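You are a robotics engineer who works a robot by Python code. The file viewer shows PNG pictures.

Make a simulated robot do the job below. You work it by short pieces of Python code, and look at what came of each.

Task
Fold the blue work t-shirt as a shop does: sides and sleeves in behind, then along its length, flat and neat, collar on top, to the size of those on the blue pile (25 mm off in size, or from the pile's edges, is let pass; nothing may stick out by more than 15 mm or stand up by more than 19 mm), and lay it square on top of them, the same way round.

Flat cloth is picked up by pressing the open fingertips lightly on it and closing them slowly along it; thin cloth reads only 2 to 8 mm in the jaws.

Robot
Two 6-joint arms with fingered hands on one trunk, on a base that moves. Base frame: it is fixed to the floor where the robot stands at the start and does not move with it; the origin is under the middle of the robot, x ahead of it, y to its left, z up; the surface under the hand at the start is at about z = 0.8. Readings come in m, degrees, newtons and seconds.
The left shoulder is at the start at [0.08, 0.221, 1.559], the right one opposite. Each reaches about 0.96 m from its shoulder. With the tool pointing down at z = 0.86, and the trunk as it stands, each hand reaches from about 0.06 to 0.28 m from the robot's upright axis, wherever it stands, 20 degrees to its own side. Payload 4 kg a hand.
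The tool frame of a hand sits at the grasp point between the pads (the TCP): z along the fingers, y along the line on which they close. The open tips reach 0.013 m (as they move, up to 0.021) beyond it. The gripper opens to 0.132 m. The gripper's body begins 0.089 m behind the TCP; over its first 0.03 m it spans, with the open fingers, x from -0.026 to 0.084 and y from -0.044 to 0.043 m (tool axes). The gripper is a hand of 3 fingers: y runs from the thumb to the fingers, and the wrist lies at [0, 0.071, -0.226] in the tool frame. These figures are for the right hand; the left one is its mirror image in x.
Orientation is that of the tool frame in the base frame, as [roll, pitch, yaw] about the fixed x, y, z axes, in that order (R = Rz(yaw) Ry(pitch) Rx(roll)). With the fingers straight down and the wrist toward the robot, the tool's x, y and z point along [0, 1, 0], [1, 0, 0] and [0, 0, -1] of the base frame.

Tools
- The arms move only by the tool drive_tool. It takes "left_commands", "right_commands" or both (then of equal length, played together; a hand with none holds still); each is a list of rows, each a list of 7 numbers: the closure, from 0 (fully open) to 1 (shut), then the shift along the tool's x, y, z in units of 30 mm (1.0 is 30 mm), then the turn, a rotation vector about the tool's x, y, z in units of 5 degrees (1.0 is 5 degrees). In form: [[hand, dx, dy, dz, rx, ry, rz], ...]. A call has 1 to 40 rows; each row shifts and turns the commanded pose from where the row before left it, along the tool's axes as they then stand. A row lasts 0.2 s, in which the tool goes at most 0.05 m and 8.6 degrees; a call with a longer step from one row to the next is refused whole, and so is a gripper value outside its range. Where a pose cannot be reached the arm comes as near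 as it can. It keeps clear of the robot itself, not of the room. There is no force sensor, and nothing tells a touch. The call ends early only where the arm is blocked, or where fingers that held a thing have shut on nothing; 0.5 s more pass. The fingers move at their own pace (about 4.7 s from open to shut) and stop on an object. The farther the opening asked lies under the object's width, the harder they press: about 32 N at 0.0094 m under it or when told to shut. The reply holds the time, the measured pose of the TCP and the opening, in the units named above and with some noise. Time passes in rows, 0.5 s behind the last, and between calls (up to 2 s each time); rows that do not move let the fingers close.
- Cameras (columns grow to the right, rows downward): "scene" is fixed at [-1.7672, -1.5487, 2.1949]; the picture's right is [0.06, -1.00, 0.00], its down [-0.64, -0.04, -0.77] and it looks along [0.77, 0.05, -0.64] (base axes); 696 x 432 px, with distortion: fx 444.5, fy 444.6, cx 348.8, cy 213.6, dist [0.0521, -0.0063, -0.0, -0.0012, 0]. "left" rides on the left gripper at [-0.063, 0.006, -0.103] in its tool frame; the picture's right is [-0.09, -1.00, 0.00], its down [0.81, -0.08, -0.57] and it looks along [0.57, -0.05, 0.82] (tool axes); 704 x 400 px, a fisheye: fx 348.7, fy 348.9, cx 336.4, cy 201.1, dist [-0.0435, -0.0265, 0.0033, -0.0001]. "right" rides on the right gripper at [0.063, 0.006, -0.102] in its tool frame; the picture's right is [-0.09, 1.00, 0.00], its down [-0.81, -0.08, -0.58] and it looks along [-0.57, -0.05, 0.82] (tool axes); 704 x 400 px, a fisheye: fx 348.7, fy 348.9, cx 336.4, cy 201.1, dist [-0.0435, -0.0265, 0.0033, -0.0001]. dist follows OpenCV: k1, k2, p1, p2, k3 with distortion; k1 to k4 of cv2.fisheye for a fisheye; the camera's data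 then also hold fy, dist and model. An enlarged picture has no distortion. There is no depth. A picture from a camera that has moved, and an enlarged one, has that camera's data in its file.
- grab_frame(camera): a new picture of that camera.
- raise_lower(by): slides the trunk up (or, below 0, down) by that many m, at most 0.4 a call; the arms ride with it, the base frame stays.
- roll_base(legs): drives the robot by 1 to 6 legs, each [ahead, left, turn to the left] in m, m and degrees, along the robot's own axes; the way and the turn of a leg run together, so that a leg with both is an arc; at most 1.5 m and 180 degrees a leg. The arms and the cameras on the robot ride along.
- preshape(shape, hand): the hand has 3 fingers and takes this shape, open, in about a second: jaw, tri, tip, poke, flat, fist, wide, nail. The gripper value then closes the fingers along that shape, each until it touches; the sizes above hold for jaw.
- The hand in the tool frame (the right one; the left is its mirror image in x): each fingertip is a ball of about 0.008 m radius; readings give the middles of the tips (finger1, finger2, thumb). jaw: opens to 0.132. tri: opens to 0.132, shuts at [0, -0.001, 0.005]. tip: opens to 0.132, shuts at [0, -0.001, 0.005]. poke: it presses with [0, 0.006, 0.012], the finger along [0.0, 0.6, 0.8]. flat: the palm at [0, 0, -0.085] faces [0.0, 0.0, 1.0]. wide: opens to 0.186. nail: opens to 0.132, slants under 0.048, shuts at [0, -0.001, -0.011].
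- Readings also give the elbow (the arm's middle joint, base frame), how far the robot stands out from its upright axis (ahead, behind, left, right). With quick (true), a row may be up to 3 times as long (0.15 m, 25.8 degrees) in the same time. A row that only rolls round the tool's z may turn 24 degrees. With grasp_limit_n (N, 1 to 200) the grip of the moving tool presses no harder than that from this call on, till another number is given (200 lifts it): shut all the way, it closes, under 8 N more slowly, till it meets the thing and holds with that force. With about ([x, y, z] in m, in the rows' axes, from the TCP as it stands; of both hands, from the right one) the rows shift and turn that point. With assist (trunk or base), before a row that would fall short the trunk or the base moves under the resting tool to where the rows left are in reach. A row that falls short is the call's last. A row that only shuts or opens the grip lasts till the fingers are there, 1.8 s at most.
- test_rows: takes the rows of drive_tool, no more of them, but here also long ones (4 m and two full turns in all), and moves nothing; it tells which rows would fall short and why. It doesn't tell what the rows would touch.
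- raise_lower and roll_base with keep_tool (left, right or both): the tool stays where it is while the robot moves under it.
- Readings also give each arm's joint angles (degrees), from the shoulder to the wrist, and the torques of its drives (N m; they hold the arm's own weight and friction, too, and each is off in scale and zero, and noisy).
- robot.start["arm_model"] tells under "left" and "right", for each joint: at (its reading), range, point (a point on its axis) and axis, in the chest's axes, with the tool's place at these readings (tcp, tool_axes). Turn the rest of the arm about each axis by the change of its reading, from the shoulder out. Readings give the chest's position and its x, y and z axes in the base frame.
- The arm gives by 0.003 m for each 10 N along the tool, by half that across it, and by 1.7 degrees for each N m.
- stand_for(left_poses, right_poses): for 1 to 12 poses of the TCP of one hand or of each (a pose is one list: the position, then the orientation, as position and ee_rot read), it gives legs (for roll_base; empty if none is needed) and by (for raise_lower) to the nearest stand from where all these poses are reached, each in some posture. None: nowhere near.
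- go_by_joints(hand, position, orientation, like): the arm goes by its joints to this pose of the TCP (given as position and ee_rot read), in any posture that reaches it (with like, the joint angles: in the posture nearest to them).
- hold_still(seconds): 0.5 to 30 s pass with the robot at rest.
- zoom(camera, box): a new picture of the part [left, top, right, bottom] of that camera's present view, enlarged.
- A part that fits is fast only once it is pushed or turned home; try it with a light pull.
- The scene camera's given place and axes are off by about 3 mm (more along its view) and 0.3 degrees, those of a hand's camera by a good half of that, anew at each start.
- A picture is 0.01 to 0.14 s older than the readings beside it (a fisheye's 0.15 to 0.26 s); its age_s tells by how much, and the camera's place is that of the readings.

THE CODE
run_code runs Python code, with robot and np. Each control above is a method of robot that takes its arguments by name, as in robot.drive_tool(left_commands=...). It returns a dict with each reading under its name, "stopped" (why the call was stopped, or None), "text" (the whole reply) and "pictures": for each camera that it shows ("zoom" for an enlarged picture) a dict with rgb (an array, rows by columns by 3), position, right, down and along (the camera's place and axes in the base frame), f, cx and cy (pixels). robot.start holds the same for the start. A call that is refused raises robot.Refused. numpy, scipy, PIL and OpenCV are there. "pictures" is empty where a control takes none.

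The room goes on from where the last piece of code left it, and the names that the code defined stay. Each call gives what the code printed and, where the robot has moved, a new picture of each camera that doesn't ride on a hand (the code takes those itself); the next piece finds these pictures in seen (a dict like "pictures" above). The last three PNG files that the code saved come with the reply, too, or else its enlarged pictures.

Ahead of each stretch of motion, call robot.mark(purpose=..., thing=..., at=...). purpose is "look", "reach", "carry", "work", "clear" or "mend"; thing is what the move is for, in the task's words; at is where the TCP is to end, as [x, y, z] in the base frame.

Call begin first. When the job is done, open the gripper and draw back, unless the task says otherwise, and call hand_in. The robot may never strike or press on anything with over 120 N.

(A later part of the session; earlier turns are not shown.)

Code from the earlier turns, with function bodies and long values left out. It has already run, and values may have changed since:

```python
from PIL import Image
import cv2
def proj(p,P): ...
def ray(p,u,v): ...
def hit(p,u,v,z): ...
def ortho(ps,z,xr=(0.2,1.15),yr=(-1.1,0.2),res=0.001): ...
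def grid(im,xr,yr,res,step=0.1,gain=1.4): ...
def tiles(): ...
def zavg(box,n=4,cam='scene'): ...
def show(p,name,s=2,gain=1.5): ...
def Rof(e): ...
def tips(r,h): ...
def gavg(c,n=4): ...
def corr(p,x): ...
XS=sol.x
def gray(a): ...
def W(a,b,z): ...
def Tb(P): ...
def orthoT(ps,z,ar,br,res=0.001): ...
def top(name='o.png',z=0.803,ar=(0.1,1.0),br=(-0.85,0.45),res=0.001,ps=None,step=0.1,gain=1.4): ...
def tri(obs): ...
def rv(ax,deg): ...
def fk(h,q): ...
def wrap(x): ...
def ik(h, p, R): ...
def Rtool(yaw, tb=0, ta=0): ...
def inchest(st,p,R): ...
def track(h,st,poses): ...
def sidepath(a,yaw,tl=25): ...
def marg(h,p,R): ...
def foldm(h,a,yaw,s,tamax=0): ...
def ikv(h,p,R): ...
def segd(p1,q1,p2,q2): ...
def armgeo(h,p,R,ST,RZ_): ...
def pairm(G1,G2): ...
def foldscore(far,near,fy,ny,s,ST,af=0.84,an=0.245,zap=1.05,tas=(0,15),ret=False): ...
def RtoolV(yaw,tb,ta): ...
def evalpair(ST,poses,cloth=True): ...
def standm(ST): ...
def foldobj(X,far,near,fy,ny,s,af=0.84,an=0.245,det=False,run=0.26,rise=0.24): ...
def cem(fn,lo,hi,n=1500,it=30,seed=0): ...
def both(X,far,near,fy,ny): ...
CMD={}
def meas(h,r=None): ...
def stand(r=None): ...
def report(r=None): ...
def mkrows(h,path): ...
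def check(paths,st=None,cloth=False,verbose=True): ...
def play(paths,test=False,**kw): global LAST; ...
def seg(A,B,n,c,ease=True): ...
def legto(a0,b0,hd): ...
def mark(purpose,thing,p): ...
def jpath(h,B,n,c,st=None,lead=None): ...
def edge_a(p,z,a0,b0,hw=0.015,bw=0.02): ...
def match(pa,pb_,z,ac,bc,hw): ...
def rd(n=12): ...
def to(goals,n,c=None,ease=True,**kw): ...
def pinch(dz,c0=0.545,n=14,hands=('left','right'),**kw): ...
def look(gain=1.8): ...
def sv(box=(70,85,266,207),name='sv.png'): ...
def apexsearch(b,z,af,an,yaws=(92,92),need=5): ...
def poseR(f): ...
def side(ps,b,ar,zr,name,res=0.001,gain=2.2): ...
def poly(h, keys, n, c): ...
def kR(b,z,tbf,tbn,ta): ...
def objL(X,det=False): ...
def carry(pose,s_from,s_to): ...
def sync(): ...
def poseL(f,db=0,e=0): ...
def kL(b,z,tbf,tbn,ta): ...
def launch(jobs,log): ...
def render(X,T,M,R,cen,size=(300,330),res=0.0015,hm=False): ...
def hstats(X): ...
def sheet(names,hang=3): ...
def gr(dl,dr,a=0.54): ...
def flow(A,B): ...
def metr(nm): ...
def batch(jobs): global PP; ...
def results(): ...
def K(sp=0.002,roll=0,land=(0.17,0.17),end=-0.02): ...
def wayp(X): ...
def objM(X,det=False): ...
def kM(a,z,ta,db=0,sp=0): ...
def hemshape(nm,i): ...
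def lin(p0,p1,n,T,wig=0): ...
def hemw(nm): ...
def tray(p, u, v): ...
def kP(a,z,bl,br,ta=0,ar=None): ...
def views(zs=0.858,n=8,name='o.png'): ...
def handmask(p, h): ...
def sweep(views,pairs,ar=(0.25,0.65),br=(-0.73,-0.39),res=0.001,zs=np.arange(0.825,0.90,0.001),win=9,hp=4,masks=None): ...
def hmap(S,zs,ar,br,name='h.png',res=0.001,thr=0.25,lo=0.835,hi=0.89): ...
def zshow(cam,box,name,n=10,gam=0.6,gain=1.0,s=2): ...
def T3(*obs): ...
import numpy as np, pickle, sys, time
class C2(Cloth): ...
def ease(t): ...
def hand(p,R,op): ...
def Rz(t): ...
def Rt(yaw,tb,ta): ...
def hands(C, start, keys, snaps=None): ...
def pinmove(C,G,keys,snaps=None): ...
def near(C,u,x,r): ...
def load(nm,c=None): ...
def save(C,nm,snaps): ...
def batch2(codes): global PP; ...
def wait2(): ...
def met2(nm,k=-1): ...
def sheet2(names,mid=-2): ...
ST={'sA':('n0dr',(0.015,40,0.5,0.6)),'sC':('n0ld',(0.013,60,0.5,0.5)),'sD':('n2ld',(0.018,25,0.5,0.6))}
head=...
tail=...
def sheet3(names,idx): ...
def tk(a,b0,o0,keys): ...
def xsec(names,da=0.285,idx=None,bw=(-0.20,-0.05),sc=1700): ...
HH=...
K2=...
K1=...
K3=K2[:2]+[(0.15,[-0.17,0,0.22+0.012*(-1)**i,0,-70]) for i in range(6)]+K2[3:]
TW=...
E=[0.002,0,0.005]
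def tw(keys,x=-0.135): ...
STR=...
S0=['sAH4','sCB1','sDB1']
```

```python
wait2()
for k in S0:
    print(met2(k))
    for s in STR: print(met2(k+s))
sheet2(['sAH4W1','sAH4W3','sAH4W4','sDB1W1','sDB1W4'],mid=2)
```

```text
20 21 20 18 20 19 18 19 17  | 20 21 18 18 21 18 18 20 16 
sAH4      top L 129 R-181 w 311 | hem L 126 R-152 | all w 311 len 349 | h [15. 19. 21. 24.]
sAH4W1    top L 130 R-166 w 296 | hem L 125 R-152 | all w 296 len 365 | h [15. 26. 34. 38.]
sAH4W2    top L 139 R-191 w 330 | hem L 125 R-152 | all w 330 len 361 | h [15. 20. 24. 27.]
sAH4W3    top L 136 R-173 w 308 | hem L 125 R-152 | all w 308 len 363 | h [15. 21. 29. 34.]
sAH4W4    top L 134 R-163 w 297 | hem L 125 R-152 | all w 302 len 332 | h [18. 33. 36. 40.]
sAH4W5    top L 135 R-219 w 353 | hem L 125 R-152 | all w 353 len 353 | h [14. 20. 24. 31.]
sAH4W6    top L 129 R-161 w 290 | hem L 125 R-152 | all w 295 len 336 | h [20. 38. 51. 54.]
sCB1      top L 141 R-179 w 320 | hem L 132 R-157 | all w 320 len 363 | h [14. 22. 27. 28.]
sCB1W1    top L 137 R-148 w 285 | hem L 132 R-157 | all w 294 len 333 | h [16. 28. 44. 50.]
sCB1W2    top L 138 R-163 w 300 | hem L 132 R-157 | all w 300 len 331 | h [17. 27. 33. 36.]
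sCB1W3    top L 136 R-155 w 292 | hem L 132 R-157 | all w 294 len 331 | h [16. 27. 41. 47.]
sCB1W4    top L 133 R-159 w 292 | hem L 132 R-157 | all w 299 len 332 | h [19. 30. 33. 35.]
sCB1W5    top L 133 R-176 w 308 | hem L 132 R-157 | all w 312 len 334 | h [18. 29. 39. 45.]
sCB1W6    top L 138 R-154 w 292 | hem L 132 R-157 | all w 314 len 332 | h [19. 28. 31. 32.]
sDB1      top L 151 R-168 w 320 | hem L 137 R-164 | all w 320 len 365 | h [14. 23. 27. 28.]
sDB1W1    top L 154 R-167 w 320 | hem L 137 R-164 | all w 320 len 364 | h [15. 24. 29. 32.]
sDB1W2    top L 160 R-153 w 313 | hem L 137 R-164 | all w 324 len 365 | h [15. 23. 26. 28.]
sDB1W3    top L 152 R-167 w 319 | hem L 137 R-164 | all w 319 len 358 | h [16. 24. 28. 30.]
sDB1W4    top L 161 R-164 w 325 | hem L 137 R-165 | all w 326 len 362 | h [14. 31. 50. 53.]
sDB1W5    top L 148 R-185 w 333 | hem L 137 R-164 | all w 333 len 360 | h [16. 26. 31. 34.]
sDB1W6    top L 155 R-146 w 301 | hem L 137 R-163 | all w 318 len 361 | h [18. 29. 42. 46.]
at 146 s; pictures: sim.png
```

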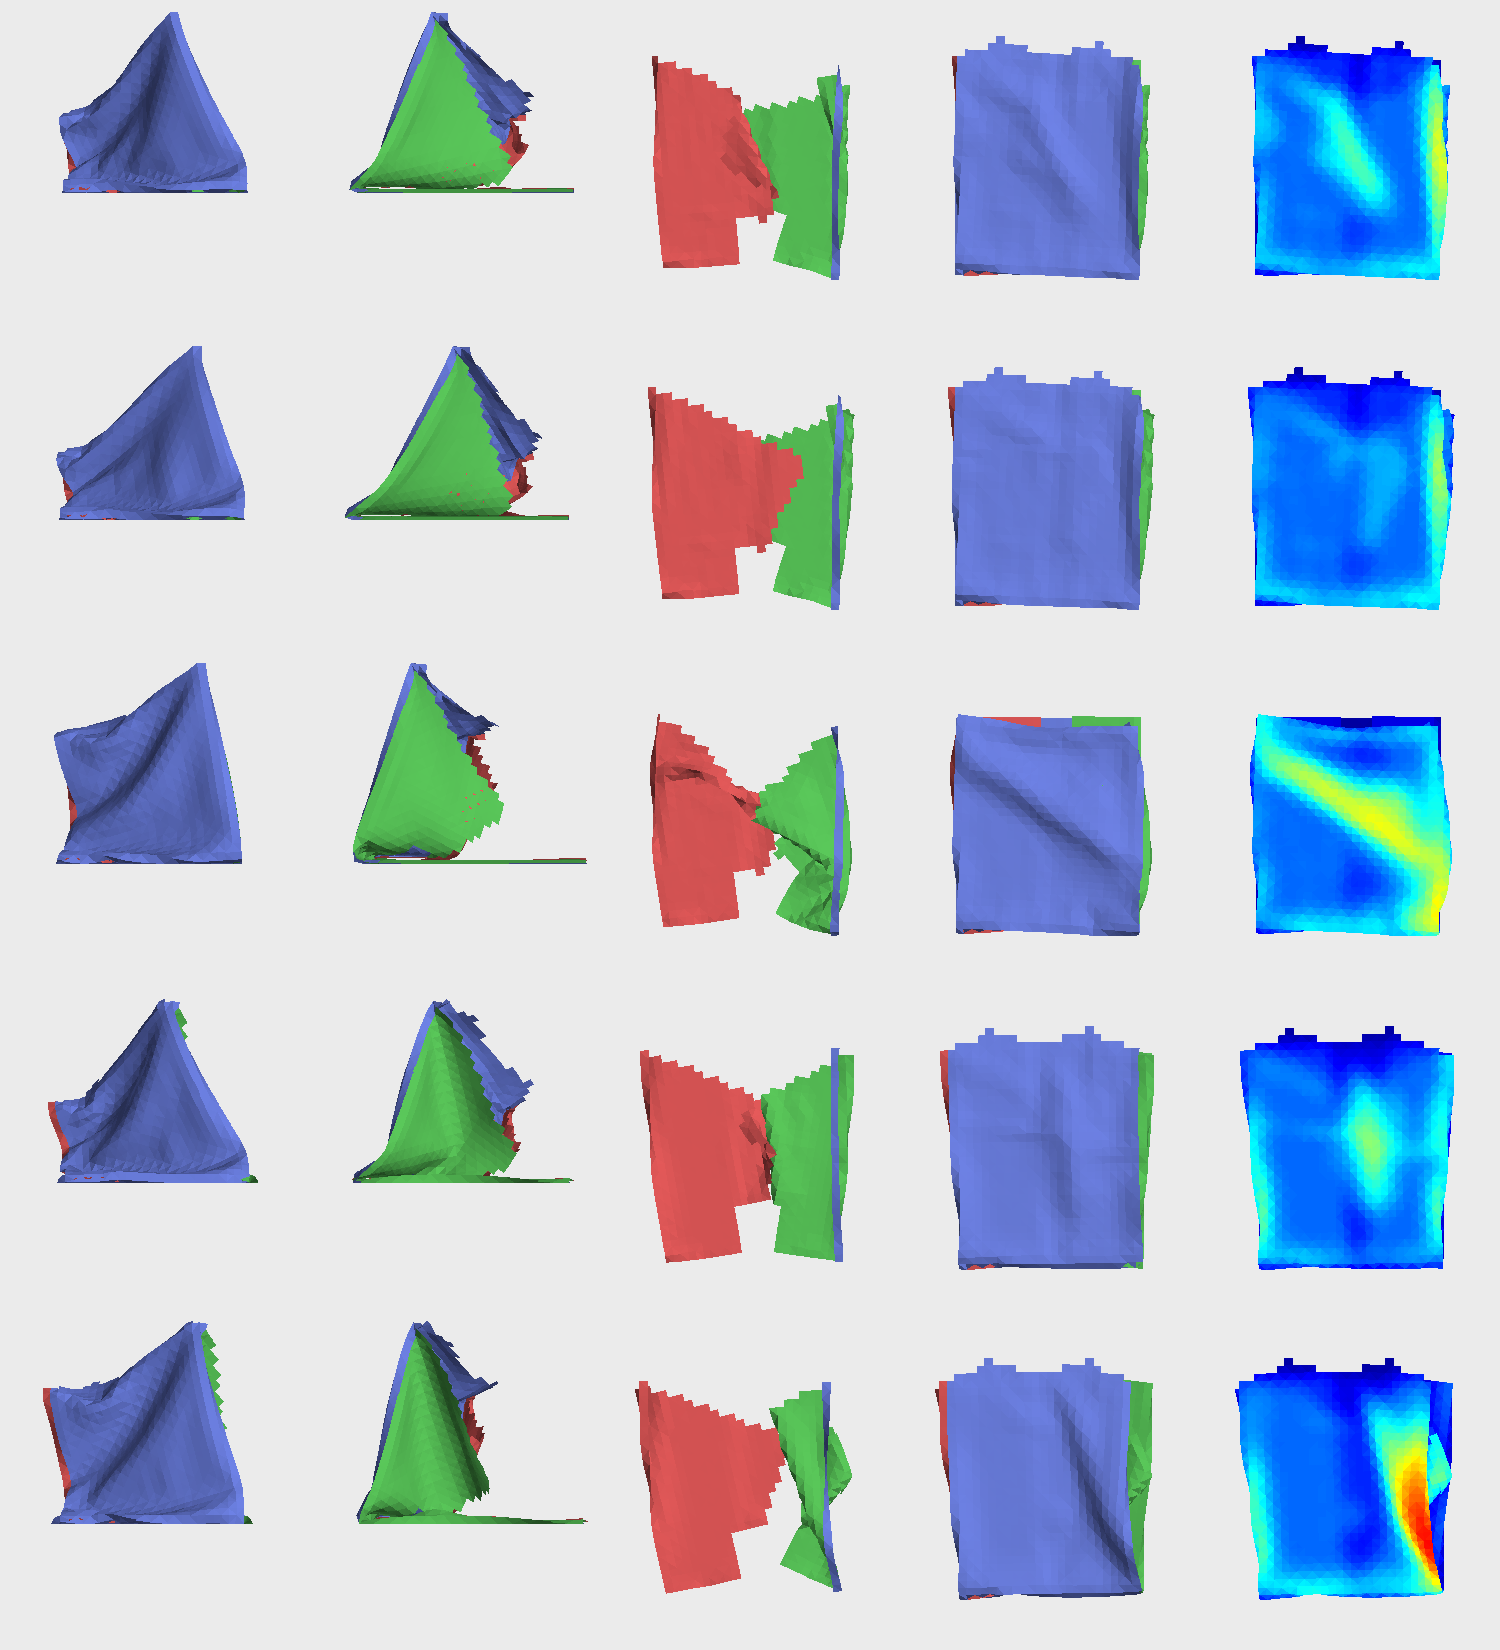

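```python
EE='''
def edge(sg,da,dep,r=0.014):
    m=up&(np.abs(C.X[:,0]-(a0+da))<r); e=(sg*C.X[m,1]).max(); return np.where(m&(np.abs(sg*C.X[:,1]-(e-dep))<0.011))[0]
G=[edge(*g) for g in %r]; pinmove(C,G,%r,sn)
'''
NN='''
g1=near(C,0.868,0,0.014); S0=C.X[g1].mean(0); lift=%r
pinmove(C,[g1],[(0.4,[[lift[0]*0.3,0,lift[2]*0.7]]),(0.4,[lift])],sn)
G=[near(C,*g,0.013) for g in %r]; dr=%r
pinmove(C,[g1]+G,[(0.7,[[0,0,0]]+dr)],sn)
d=S0-C.X[g1].mean(0)+[0.002,0,0.004]
pinmove(C,[g1],[(0.4,[list(d*[0.6,0.6,0.3])]),(0.5,[list(d)])],sn)
'''
STR={
'E1':EE%([(-1,0.285,0.012)],[(0.7,[[0,0.025,0.008]]),(0.1,[[0,0.025,0.002]])]),
'E2':EE%([(-1,0.285,0.012)],[(0.9,[[0,0.045,0.008]]),(0.4,[[0,0.03,0.002]])]),
'E3':EE%([(-1,0.285,0.012),(1,0.285,0.012)],[(0.7,[[0,0.015,0.008],[0,-0.015,0.008]]),(0.1,[[0,0.015,0.002],[0,-0.015,0.002]])]),
'E4':EE%([(-1,0.275,0.06),(1,0.275,0.06)],[(0.7,[[0,0.012,0.004],[0,-0.012,0.004]]),(0.1,[[0,0.012,0.0],[0,-0.012,0.0]])]),
'N1':NN%([-0.10,0,0.07],[(0.765,0.29)],[[-0.012,-0.035,0]]),
'N2':NN%([-0.10,0,0.07],[(0.785,-0.26)],[[-0.012,0.035,0]]),
}
S0=['sAH4','sCB1','sDB1']
batch2([head%k+STR[s]+tail%(k+s) for k in S0 for s in STR]); wait2()
for k in S0:
    print(met2(k))
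    for s in STR: print(met2(k+s))
sheet3(['sAH4E1','sAH4E3','sAH4E4','sAH4N1','sAH4N2'],[1,2])
```

```text
8 8 18 8 7 16 8 8 18  | 11 8 18 10 7 17 11 8 18 
sAH4      top L 129 R-181 w 311 | hem L 126 R-152 | all w 311 len 349 | h [15. 19. 21. 24.]
sAH4E1    top L 133 R-178 w 310 | hem L 126 R-152 | all w 310 len 348 | h [15. 18. 21. 25.]
sAH4E2    top L 135 R-161 w 296 | hem L 126 R-152 | all w 296 len 347 | h [15. 20. 29. 34.]
sAH4E3    top L 122 R-187 w 309 | hem L 126 R-152 | all w 313 len 354 | h [15. 18. 20. 24.]
sAH4E4    top L 123 R-180 w 303 | hem L 126 R-152 | all w 306 len 357 | h [15. 18. 21. 24.]
sAH4N1    top L 117 R-187 w 304 | hem L 125 R-152 | all w 312 len 366 | h [15. 18. 20. 23.]
sAH4N2    top L 131 R-172 w 302 | hem L 126 R-152 | all w 302 len 356 | h [15. 18. 20. 24.]
sCB1      top L 141 R-179 w 320 | hem L 132 R-157 | all w 320 len 363 | h [14. 22. 27. 28.]
sCB1E1    top L 141 R-179 w 320 | hem L 132 R-157 | all w 320 len 363 | h [14. 22. 27. 28.]
sCB1E2    top L 146 R-161 w 306 | hem L 132 R-157 | all w 307 len 362 | h [15. 24. 28. 29.]
sCB1E3    top L 131 R-182 w 314 | hem L 132 R-157 | all w 314 len 364 | h [14. 22. 27. 28.]
sCB1E4    top L 133 R-180 w 313 | hem L 132 R-157 | all w 313 len 364 | h [14. 22. 27. 28.]
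sCB1N1    top L 132 R-184 w 316 | hem L 132 R-157 | all w 316 len 363 | h [15. 22. 27. 28.]
sCB1N2    top L 139 R-177 w 315 | hem L 132 R-157 | all w 315 len 362 | h [15. 22. 27. 28.]
sDB1      top L 151 R-168 w 320 | hem L 137 R-164 | all w 320 len 365 | h [14. 23. 27. 28.]
sDB1E1    top L 159 R-152 w 311 | hem L 137 R-164 | all w 323 len 367 | h [14. 22. 26. 29.]
sDB1E2    top L 166 R-146 w 312 | hem L 137 R-163 | all w 329 len 367 | h [14. 22. 26. 29.]
sDB1E3    top L 146 R-163 w 309 | hem L 137 R-164 | all w 310 len 364 | h [14. 23. 28. 28.]
sDB1E4    top L 146 R-163 w 309 | hem L 137 R-164 | all w 310 len 364 | h [14. 23. 27. 28.]
sDB1N1    top L 135 R-174 w 309 | hem L 137 R-164 | all w 311 len 364 | h [14. 23. 27. 29.]
sDB1N2    top L 155 R-154 w 309 | hem L 137 R-164 | all w 319 len 367 | h [14. 22. 26. 29.]
at 146 s; pictures: sim.png
```

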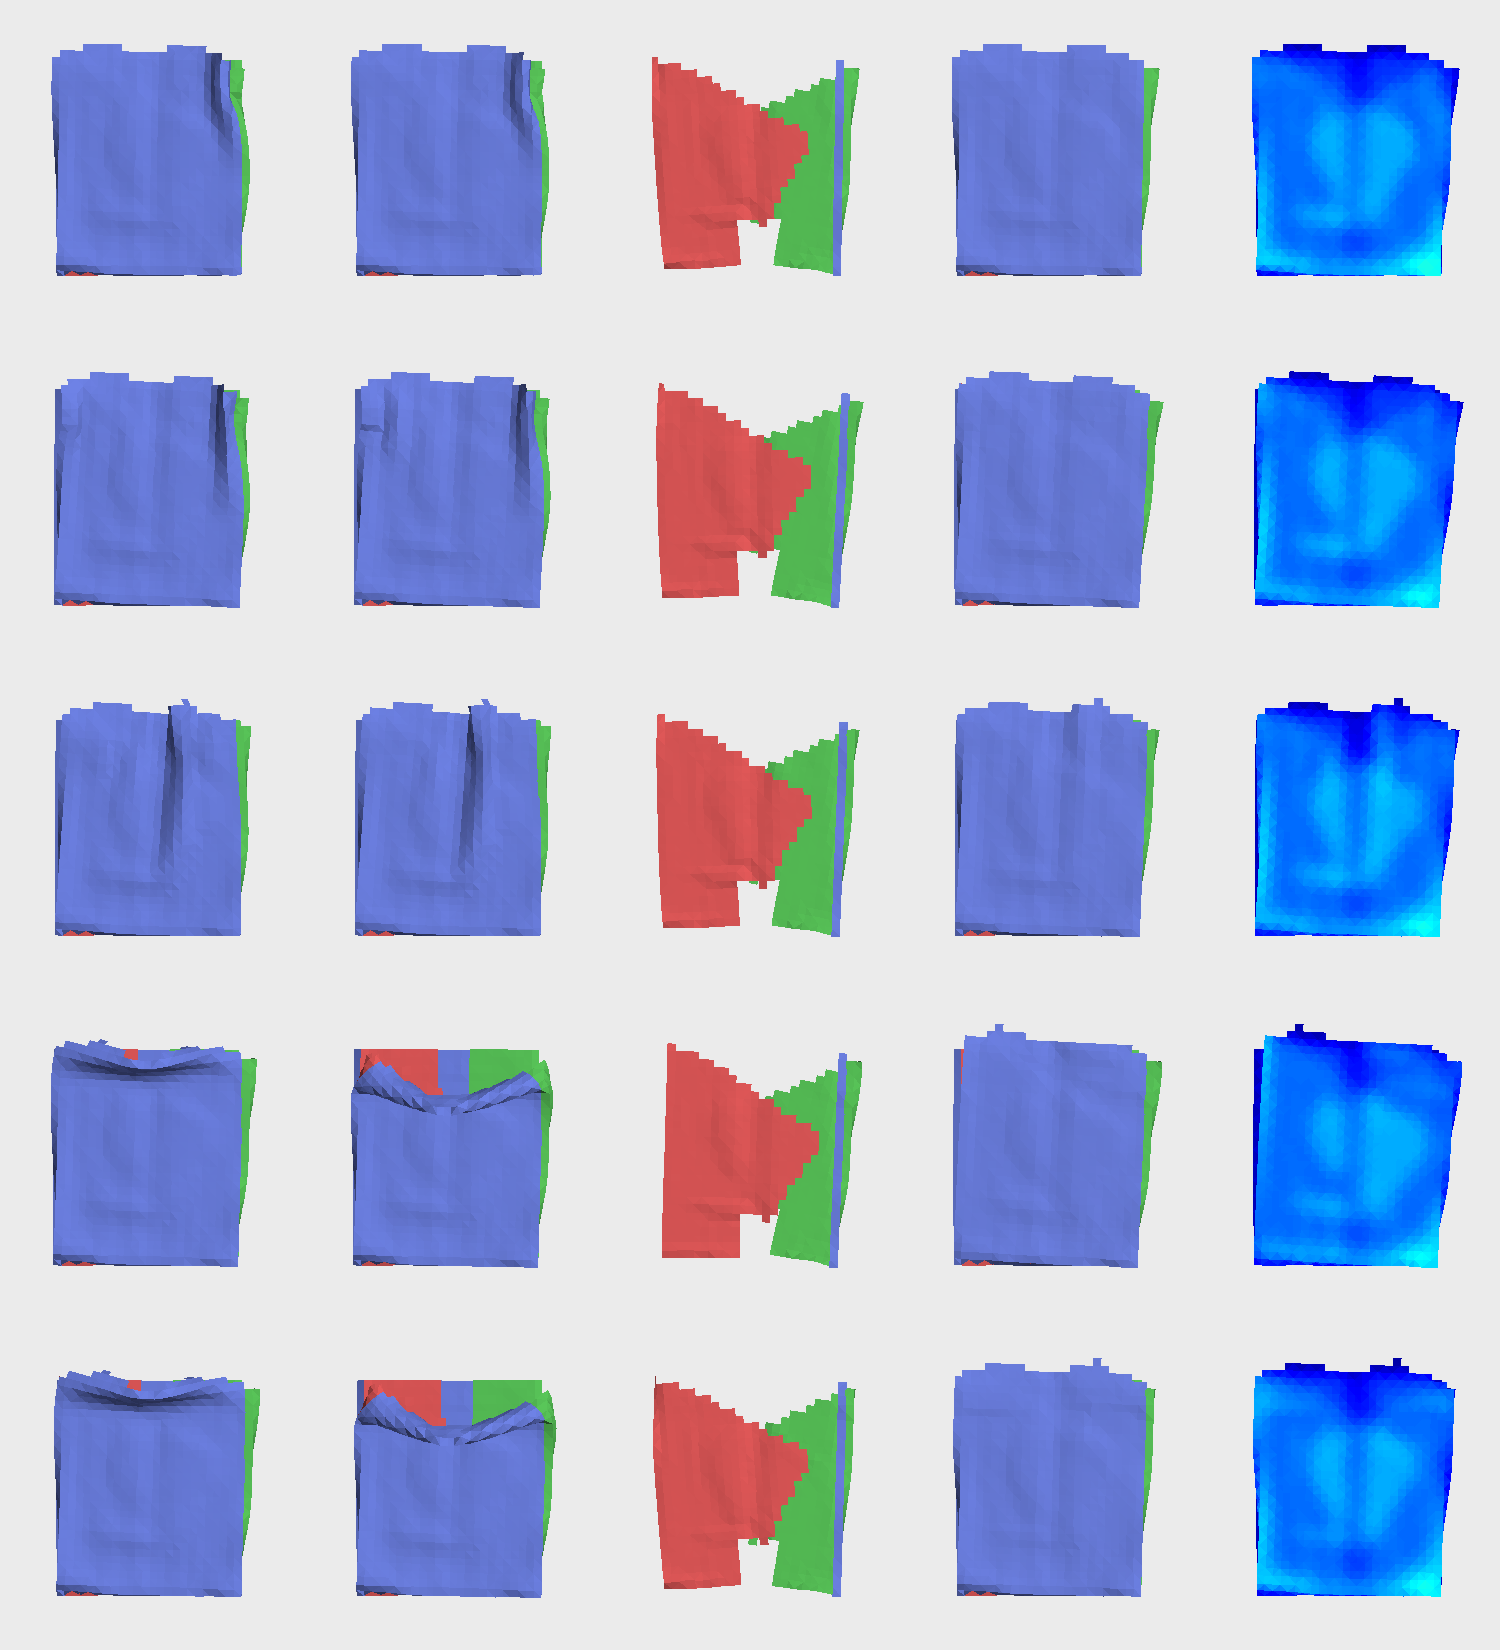

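```python
mark('mend','blue work t-shirt',(0.545,-0.457,0.860))
keys=[kP(0.44,0.925,-0.442,-0.677),kP(0.535,0.905,-0.445,-0.672),kP(0.545,0.885,-0.445,-0.672),kP(0.545,0.8595,-0.445,-0.672)]
P={h:poly(h,[k[h] for k in keys],13,0.86) for h in ('left','right')}
m,G=check(P); r=play(P)
C0=views(n=4)
k=kP(0.545,0.8595,-0.457,-0.660)
r=play({h:seg(CMD[h],k[h],5,0.86) for h in k})
C1=views()
Image.fromarray(np.hstack([np.array(grid(orthoT([V[h]],0.853,(0.40,0.66),br_,0.0004),(0.40,0.66),br_,0.0004,0.02,1.7)) for h,br_ in (('left',(-0.52,-0.37)),('right',(-0.75,-0.60))) for V in (C0,C1)])).save('o.png')
```

```text
margin [19. 17. 16. 14. 13. 12. 11. 10. 10. 10. 11. 11. 12.]
left jm [19. 17. 16. 14. 13. 12. 11. 10. 10. 10. 11. 11. 12.] 
  q_end [ -14.   13.    0.   64.  -13.  -39. -160.]
right jm [22. 21. 19. 17. 16. 14. 14. 13. 12. 12. 13. 14. 15.] 
  q_end [ -14.   13.    0.   65.  -15.  -40. -157.]
t 149.2 stopped None stand [-0.041 -0.566  1.     1.55 ]
left [ 0.5453 -0.4453  0.861 ] err mm [ 0.3 -0.3  1.5] deg [-0. -0.  0.] open 0.0192 tipz [0.8554 0.8557 0.8564] q [-13.7, 13.6, 0.0, 64.5, -12.9, -39.5, -160.2] tq [-0.29, 12.68, -0.67, 4.92, -0.3, 0.64, -0.14]
right [ 0.5455 -0.6712  0.8612] err mm [0.5 0.8 1.7] deg [0.  0.1 0. ] open 0.0187 tipz [0.857  0.8561 0.8575] q [-14.0, 13.0, 0.0, 65.4, -14.8, -40.3, -157.0] tq [-1.25, 11.76, 0.05, 5.14, 0.14, 0.47, 0.2]
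t 150.9 stopped None stand [-0.041 -0.566  1.1    1.55 ]
left [ 0.546  -0.4563  0.8608] err mm [1.  0.7 1.3] deg [ 0.1 -0.   0. ] open 0.0178 tipz [0.8547 0.8555 0.8574] q [-15.1, 14.2, 0.0, 63.7, -14.3, -39.6, -158.1] tq [-1.9, 13.04, -0.73, 4.98, 0.03, 0.66, 0.06]
right [ 0.5459 -0.6603  0.8612] err mm [ 0.9 -0.3  1.7] deg [-0.1  0.1  0.1] open 0.0192 tipz [0.8571 0.8561 0.857 ] q [-15.3, 13.6, 0.0, 64.7, -16.2, -40.5, -155.0] tq [-2.95, 11.74, 0.6, 4.57, 0.57, 0.37, 0.33]
at 151 s; pictures: scene, hands.png, sv.png, o.png
```

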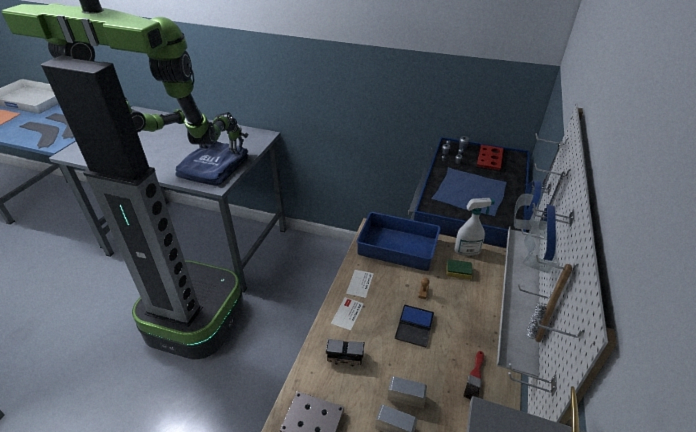

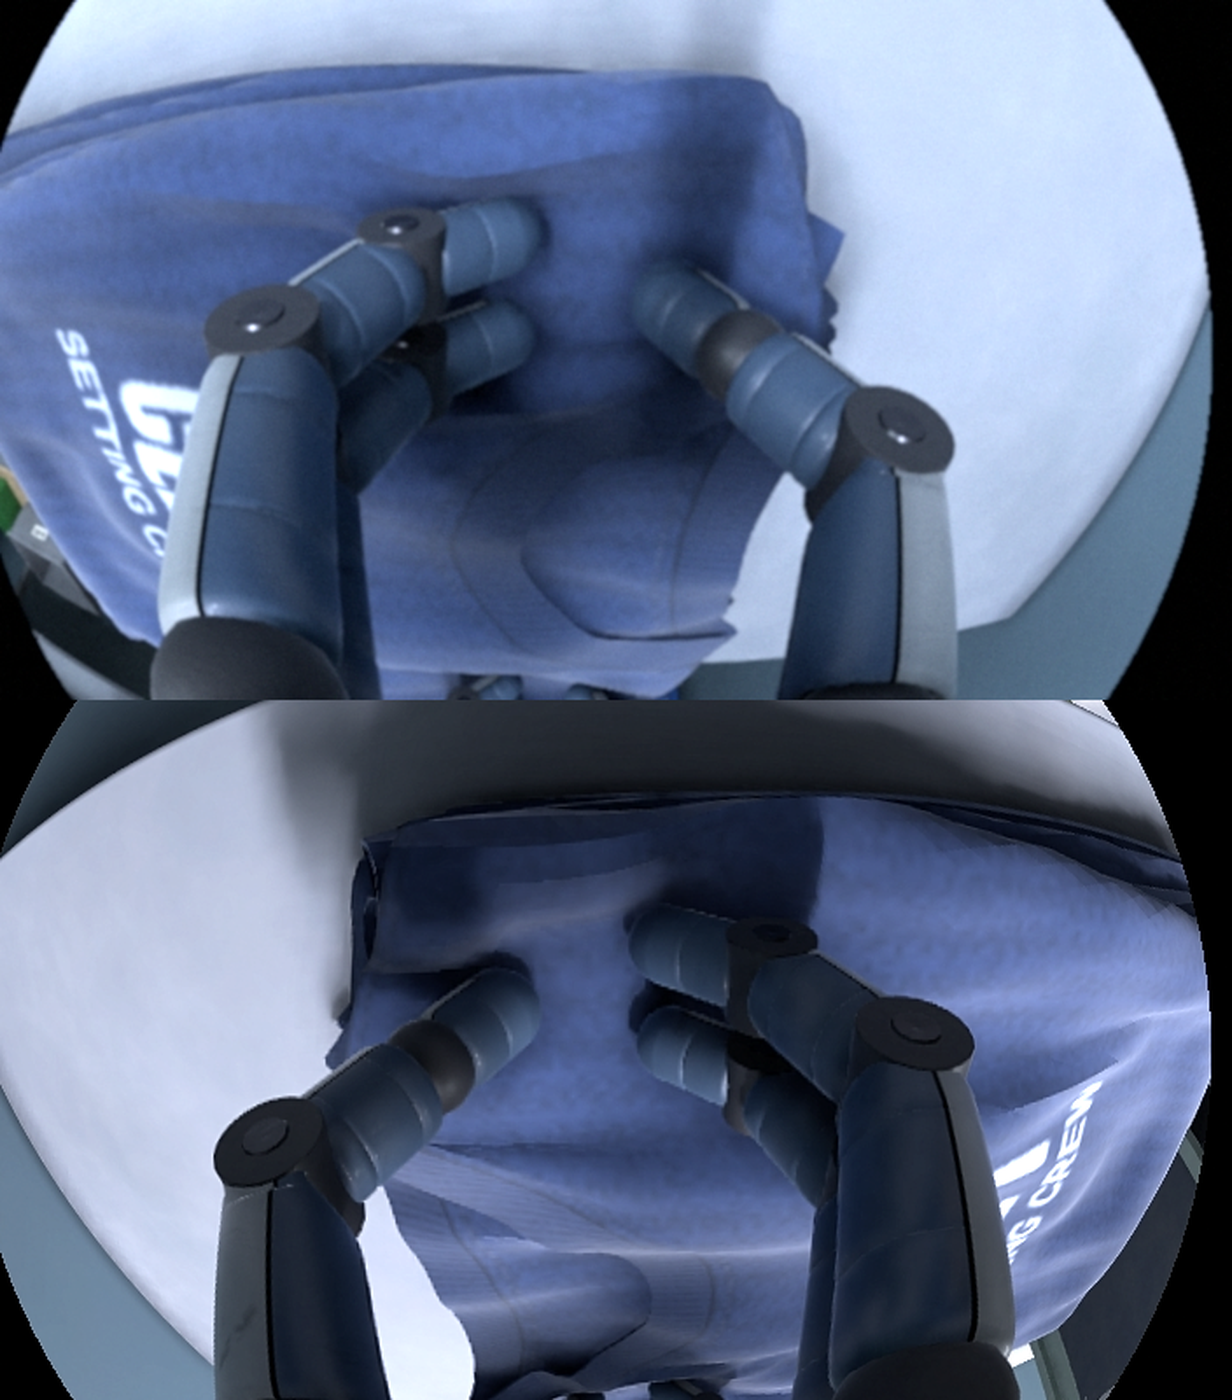

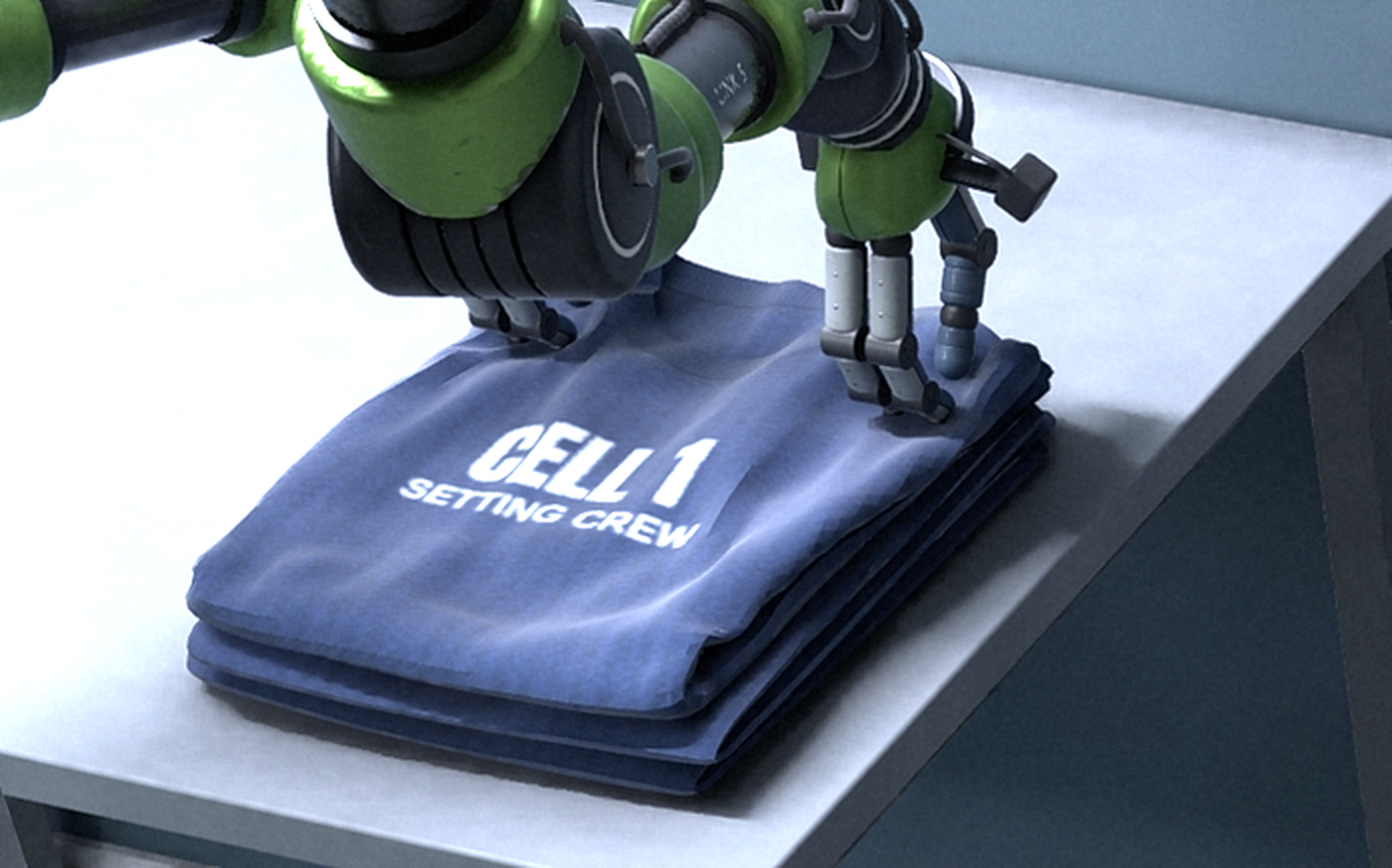

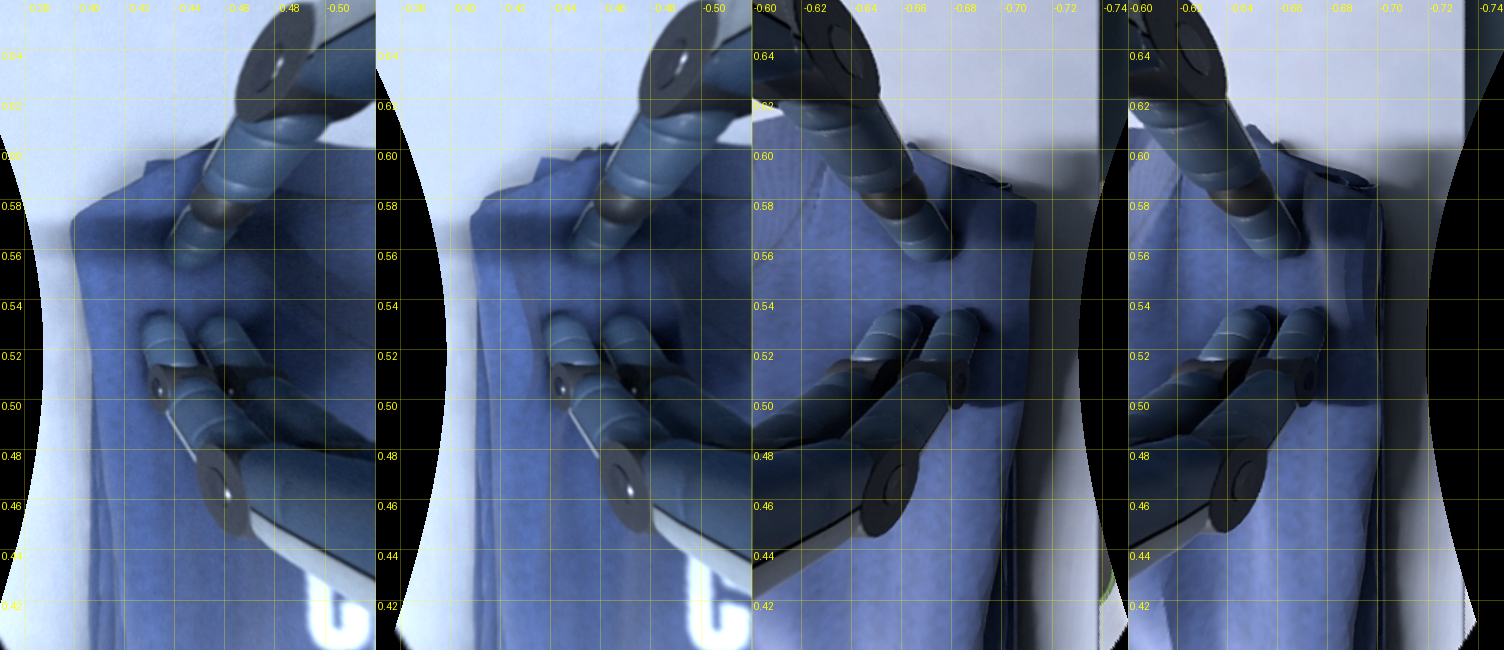

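```python
zr=zshow('right',[170,40,430,400],'r.png',gam=0.7,n=6)
zl=zshow('left',[250,20,520,400],'l.png',gam=0.9,gain=1.2,n=6)
zs_=corr(zshow('scene',[205,132,256,168],'s.png',gam=0.8,n=6),XS)
```

```text
at 151 s; pictures: r.png, l.png, s.png
```

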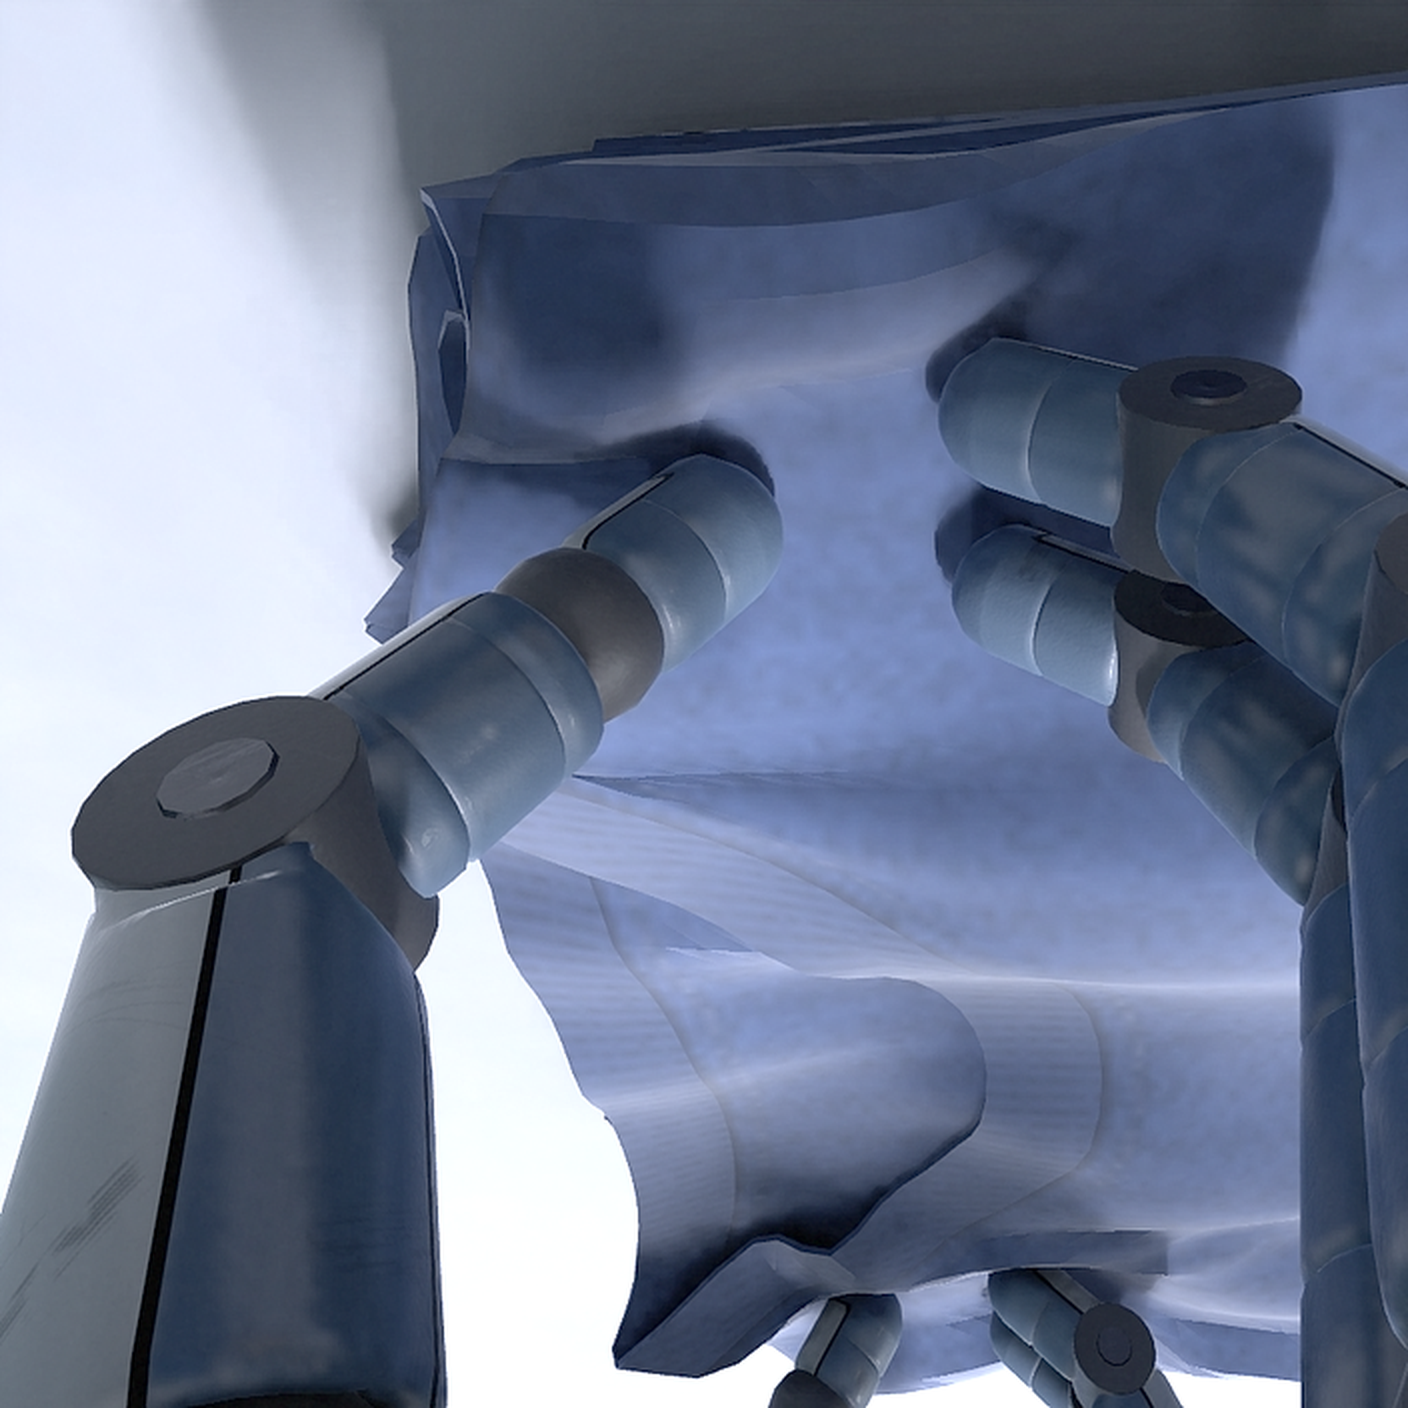

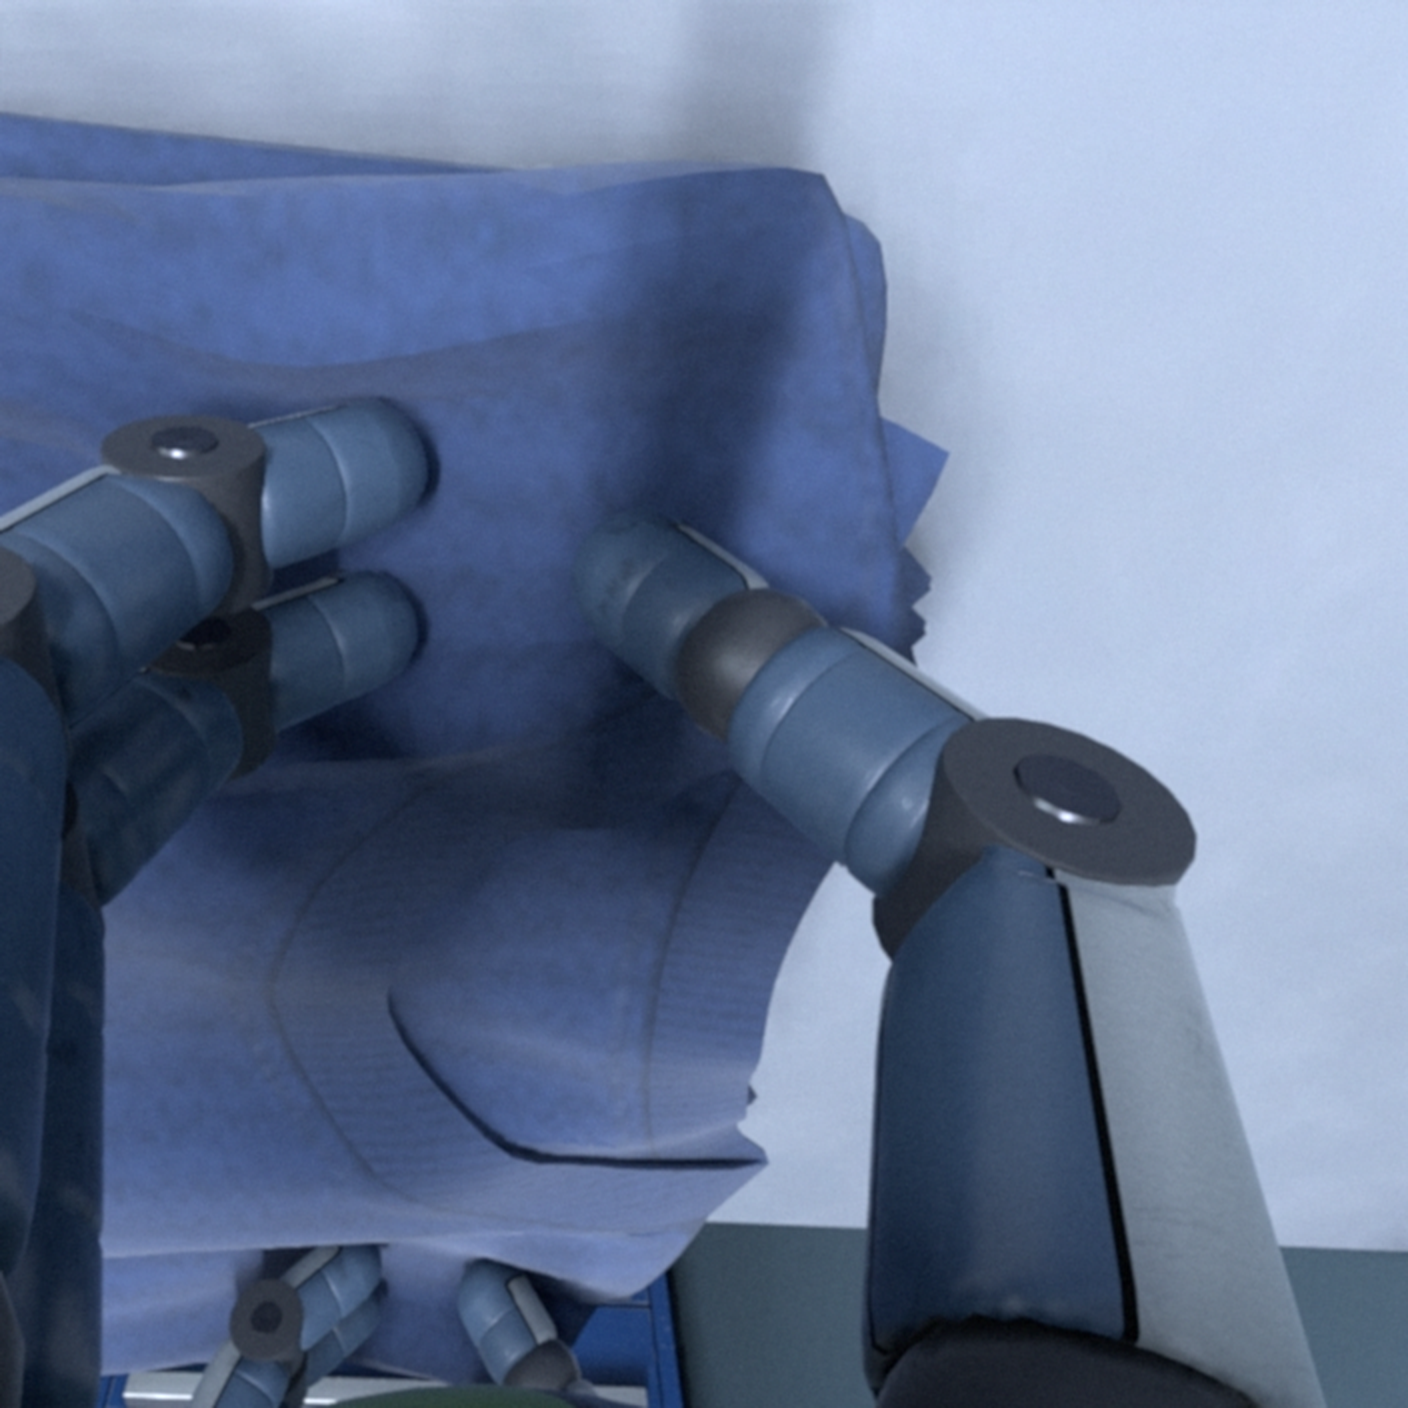

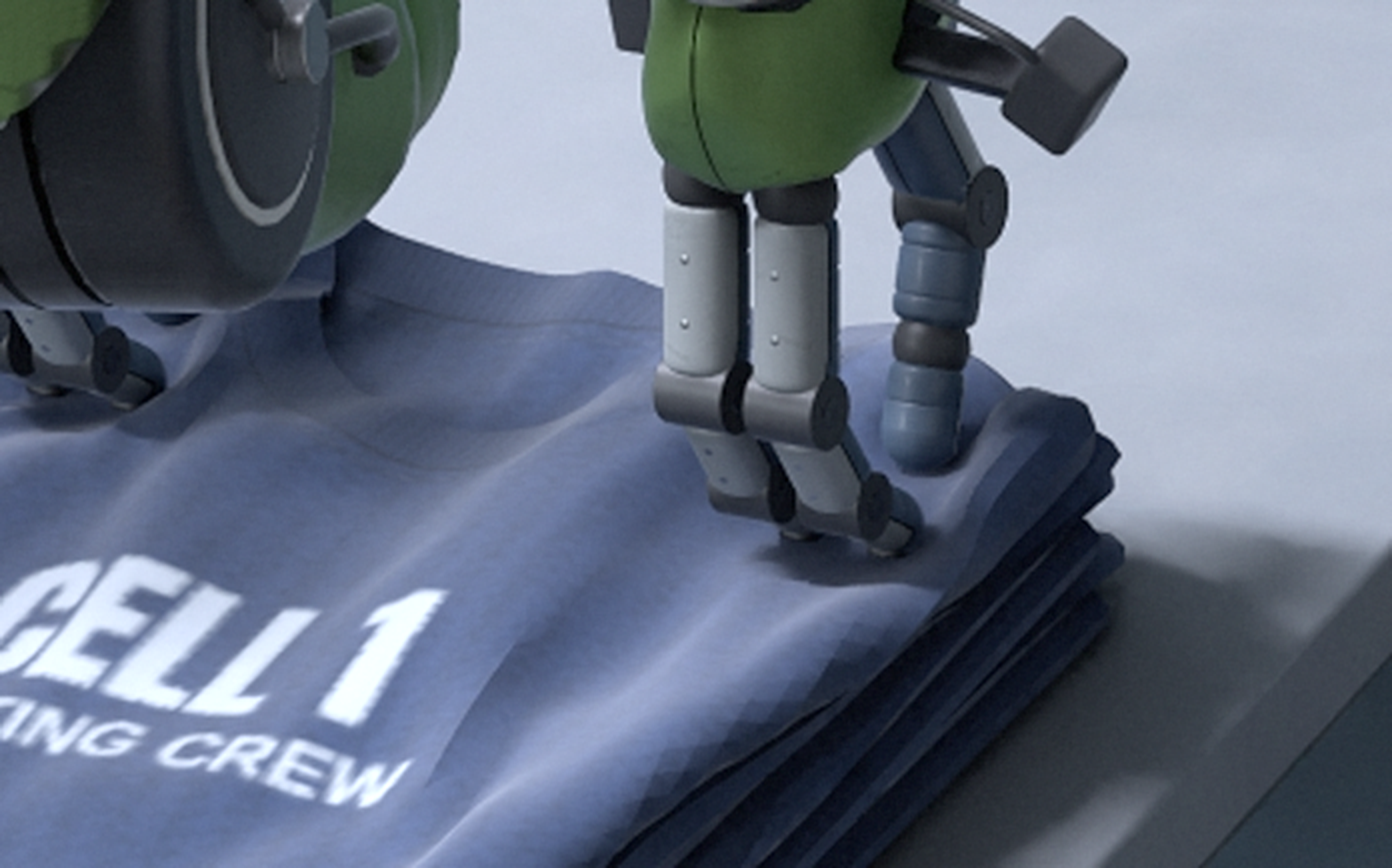

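```python
mark('clear','blue work t-shirt',(0.52,-0.44,0.93))
keys=[kP(0.545,0.872,-0.458,-0.659),kP(0.545,0.90,-0.456,-0.661),kP(0.515,0.93,-0.442,-0.675)]
P={h:poly(h,[k[h] for k in keys],7,0.86) for h in ('left','right')}
m,G=check(P); r=play(P)
C2=views()
```

```text
margin [14. 13. 12. 11. 10.  9.  9.]
left jm [14. 13. 12. 11. 10.  9.  9.] 
  q_end [ -15.    6.    0.   86.  -11.  -53. -163.]
right jm [17. 16. 14. 13. 12. 12. 11.] 
  q_end [ -14.    5.    0.   87.  -12.  -54. -161.]
t 153.8 stopped None stand [-0.041 -0.566  1.     1.55 ]
left [ 0.5157 -0.4422  0.9304] err mm [ 0.7 -0.2  0.4] deg [-0. -0.  0.] open 0.0168 tipz [0.9258 0.9246 0.927 ] q [-14.3, 6.2, 0.0, 86.0, -10.6, -53.4, -163.4] tq [-0.29, 12.01, -0.24, 5.94, -0.52, 0.71, -0.12]
right [ 0.5156 -0.6734  0.9306] err mm [0.6 1.6 0.6] deg [0.1 0.1 0. ] open 0.0182 tipz [0.9264 0.9251 0.9263] q [-14.7, 5.7, 0.0, 86.7, -12.4, -54.1, -160.4] tq [-0.14, 11.32, 1.19, 7.5, -0.08, 0.34, 0.03]
at 154 s; pictures: scene, o.png, hands.png, sv.png
```

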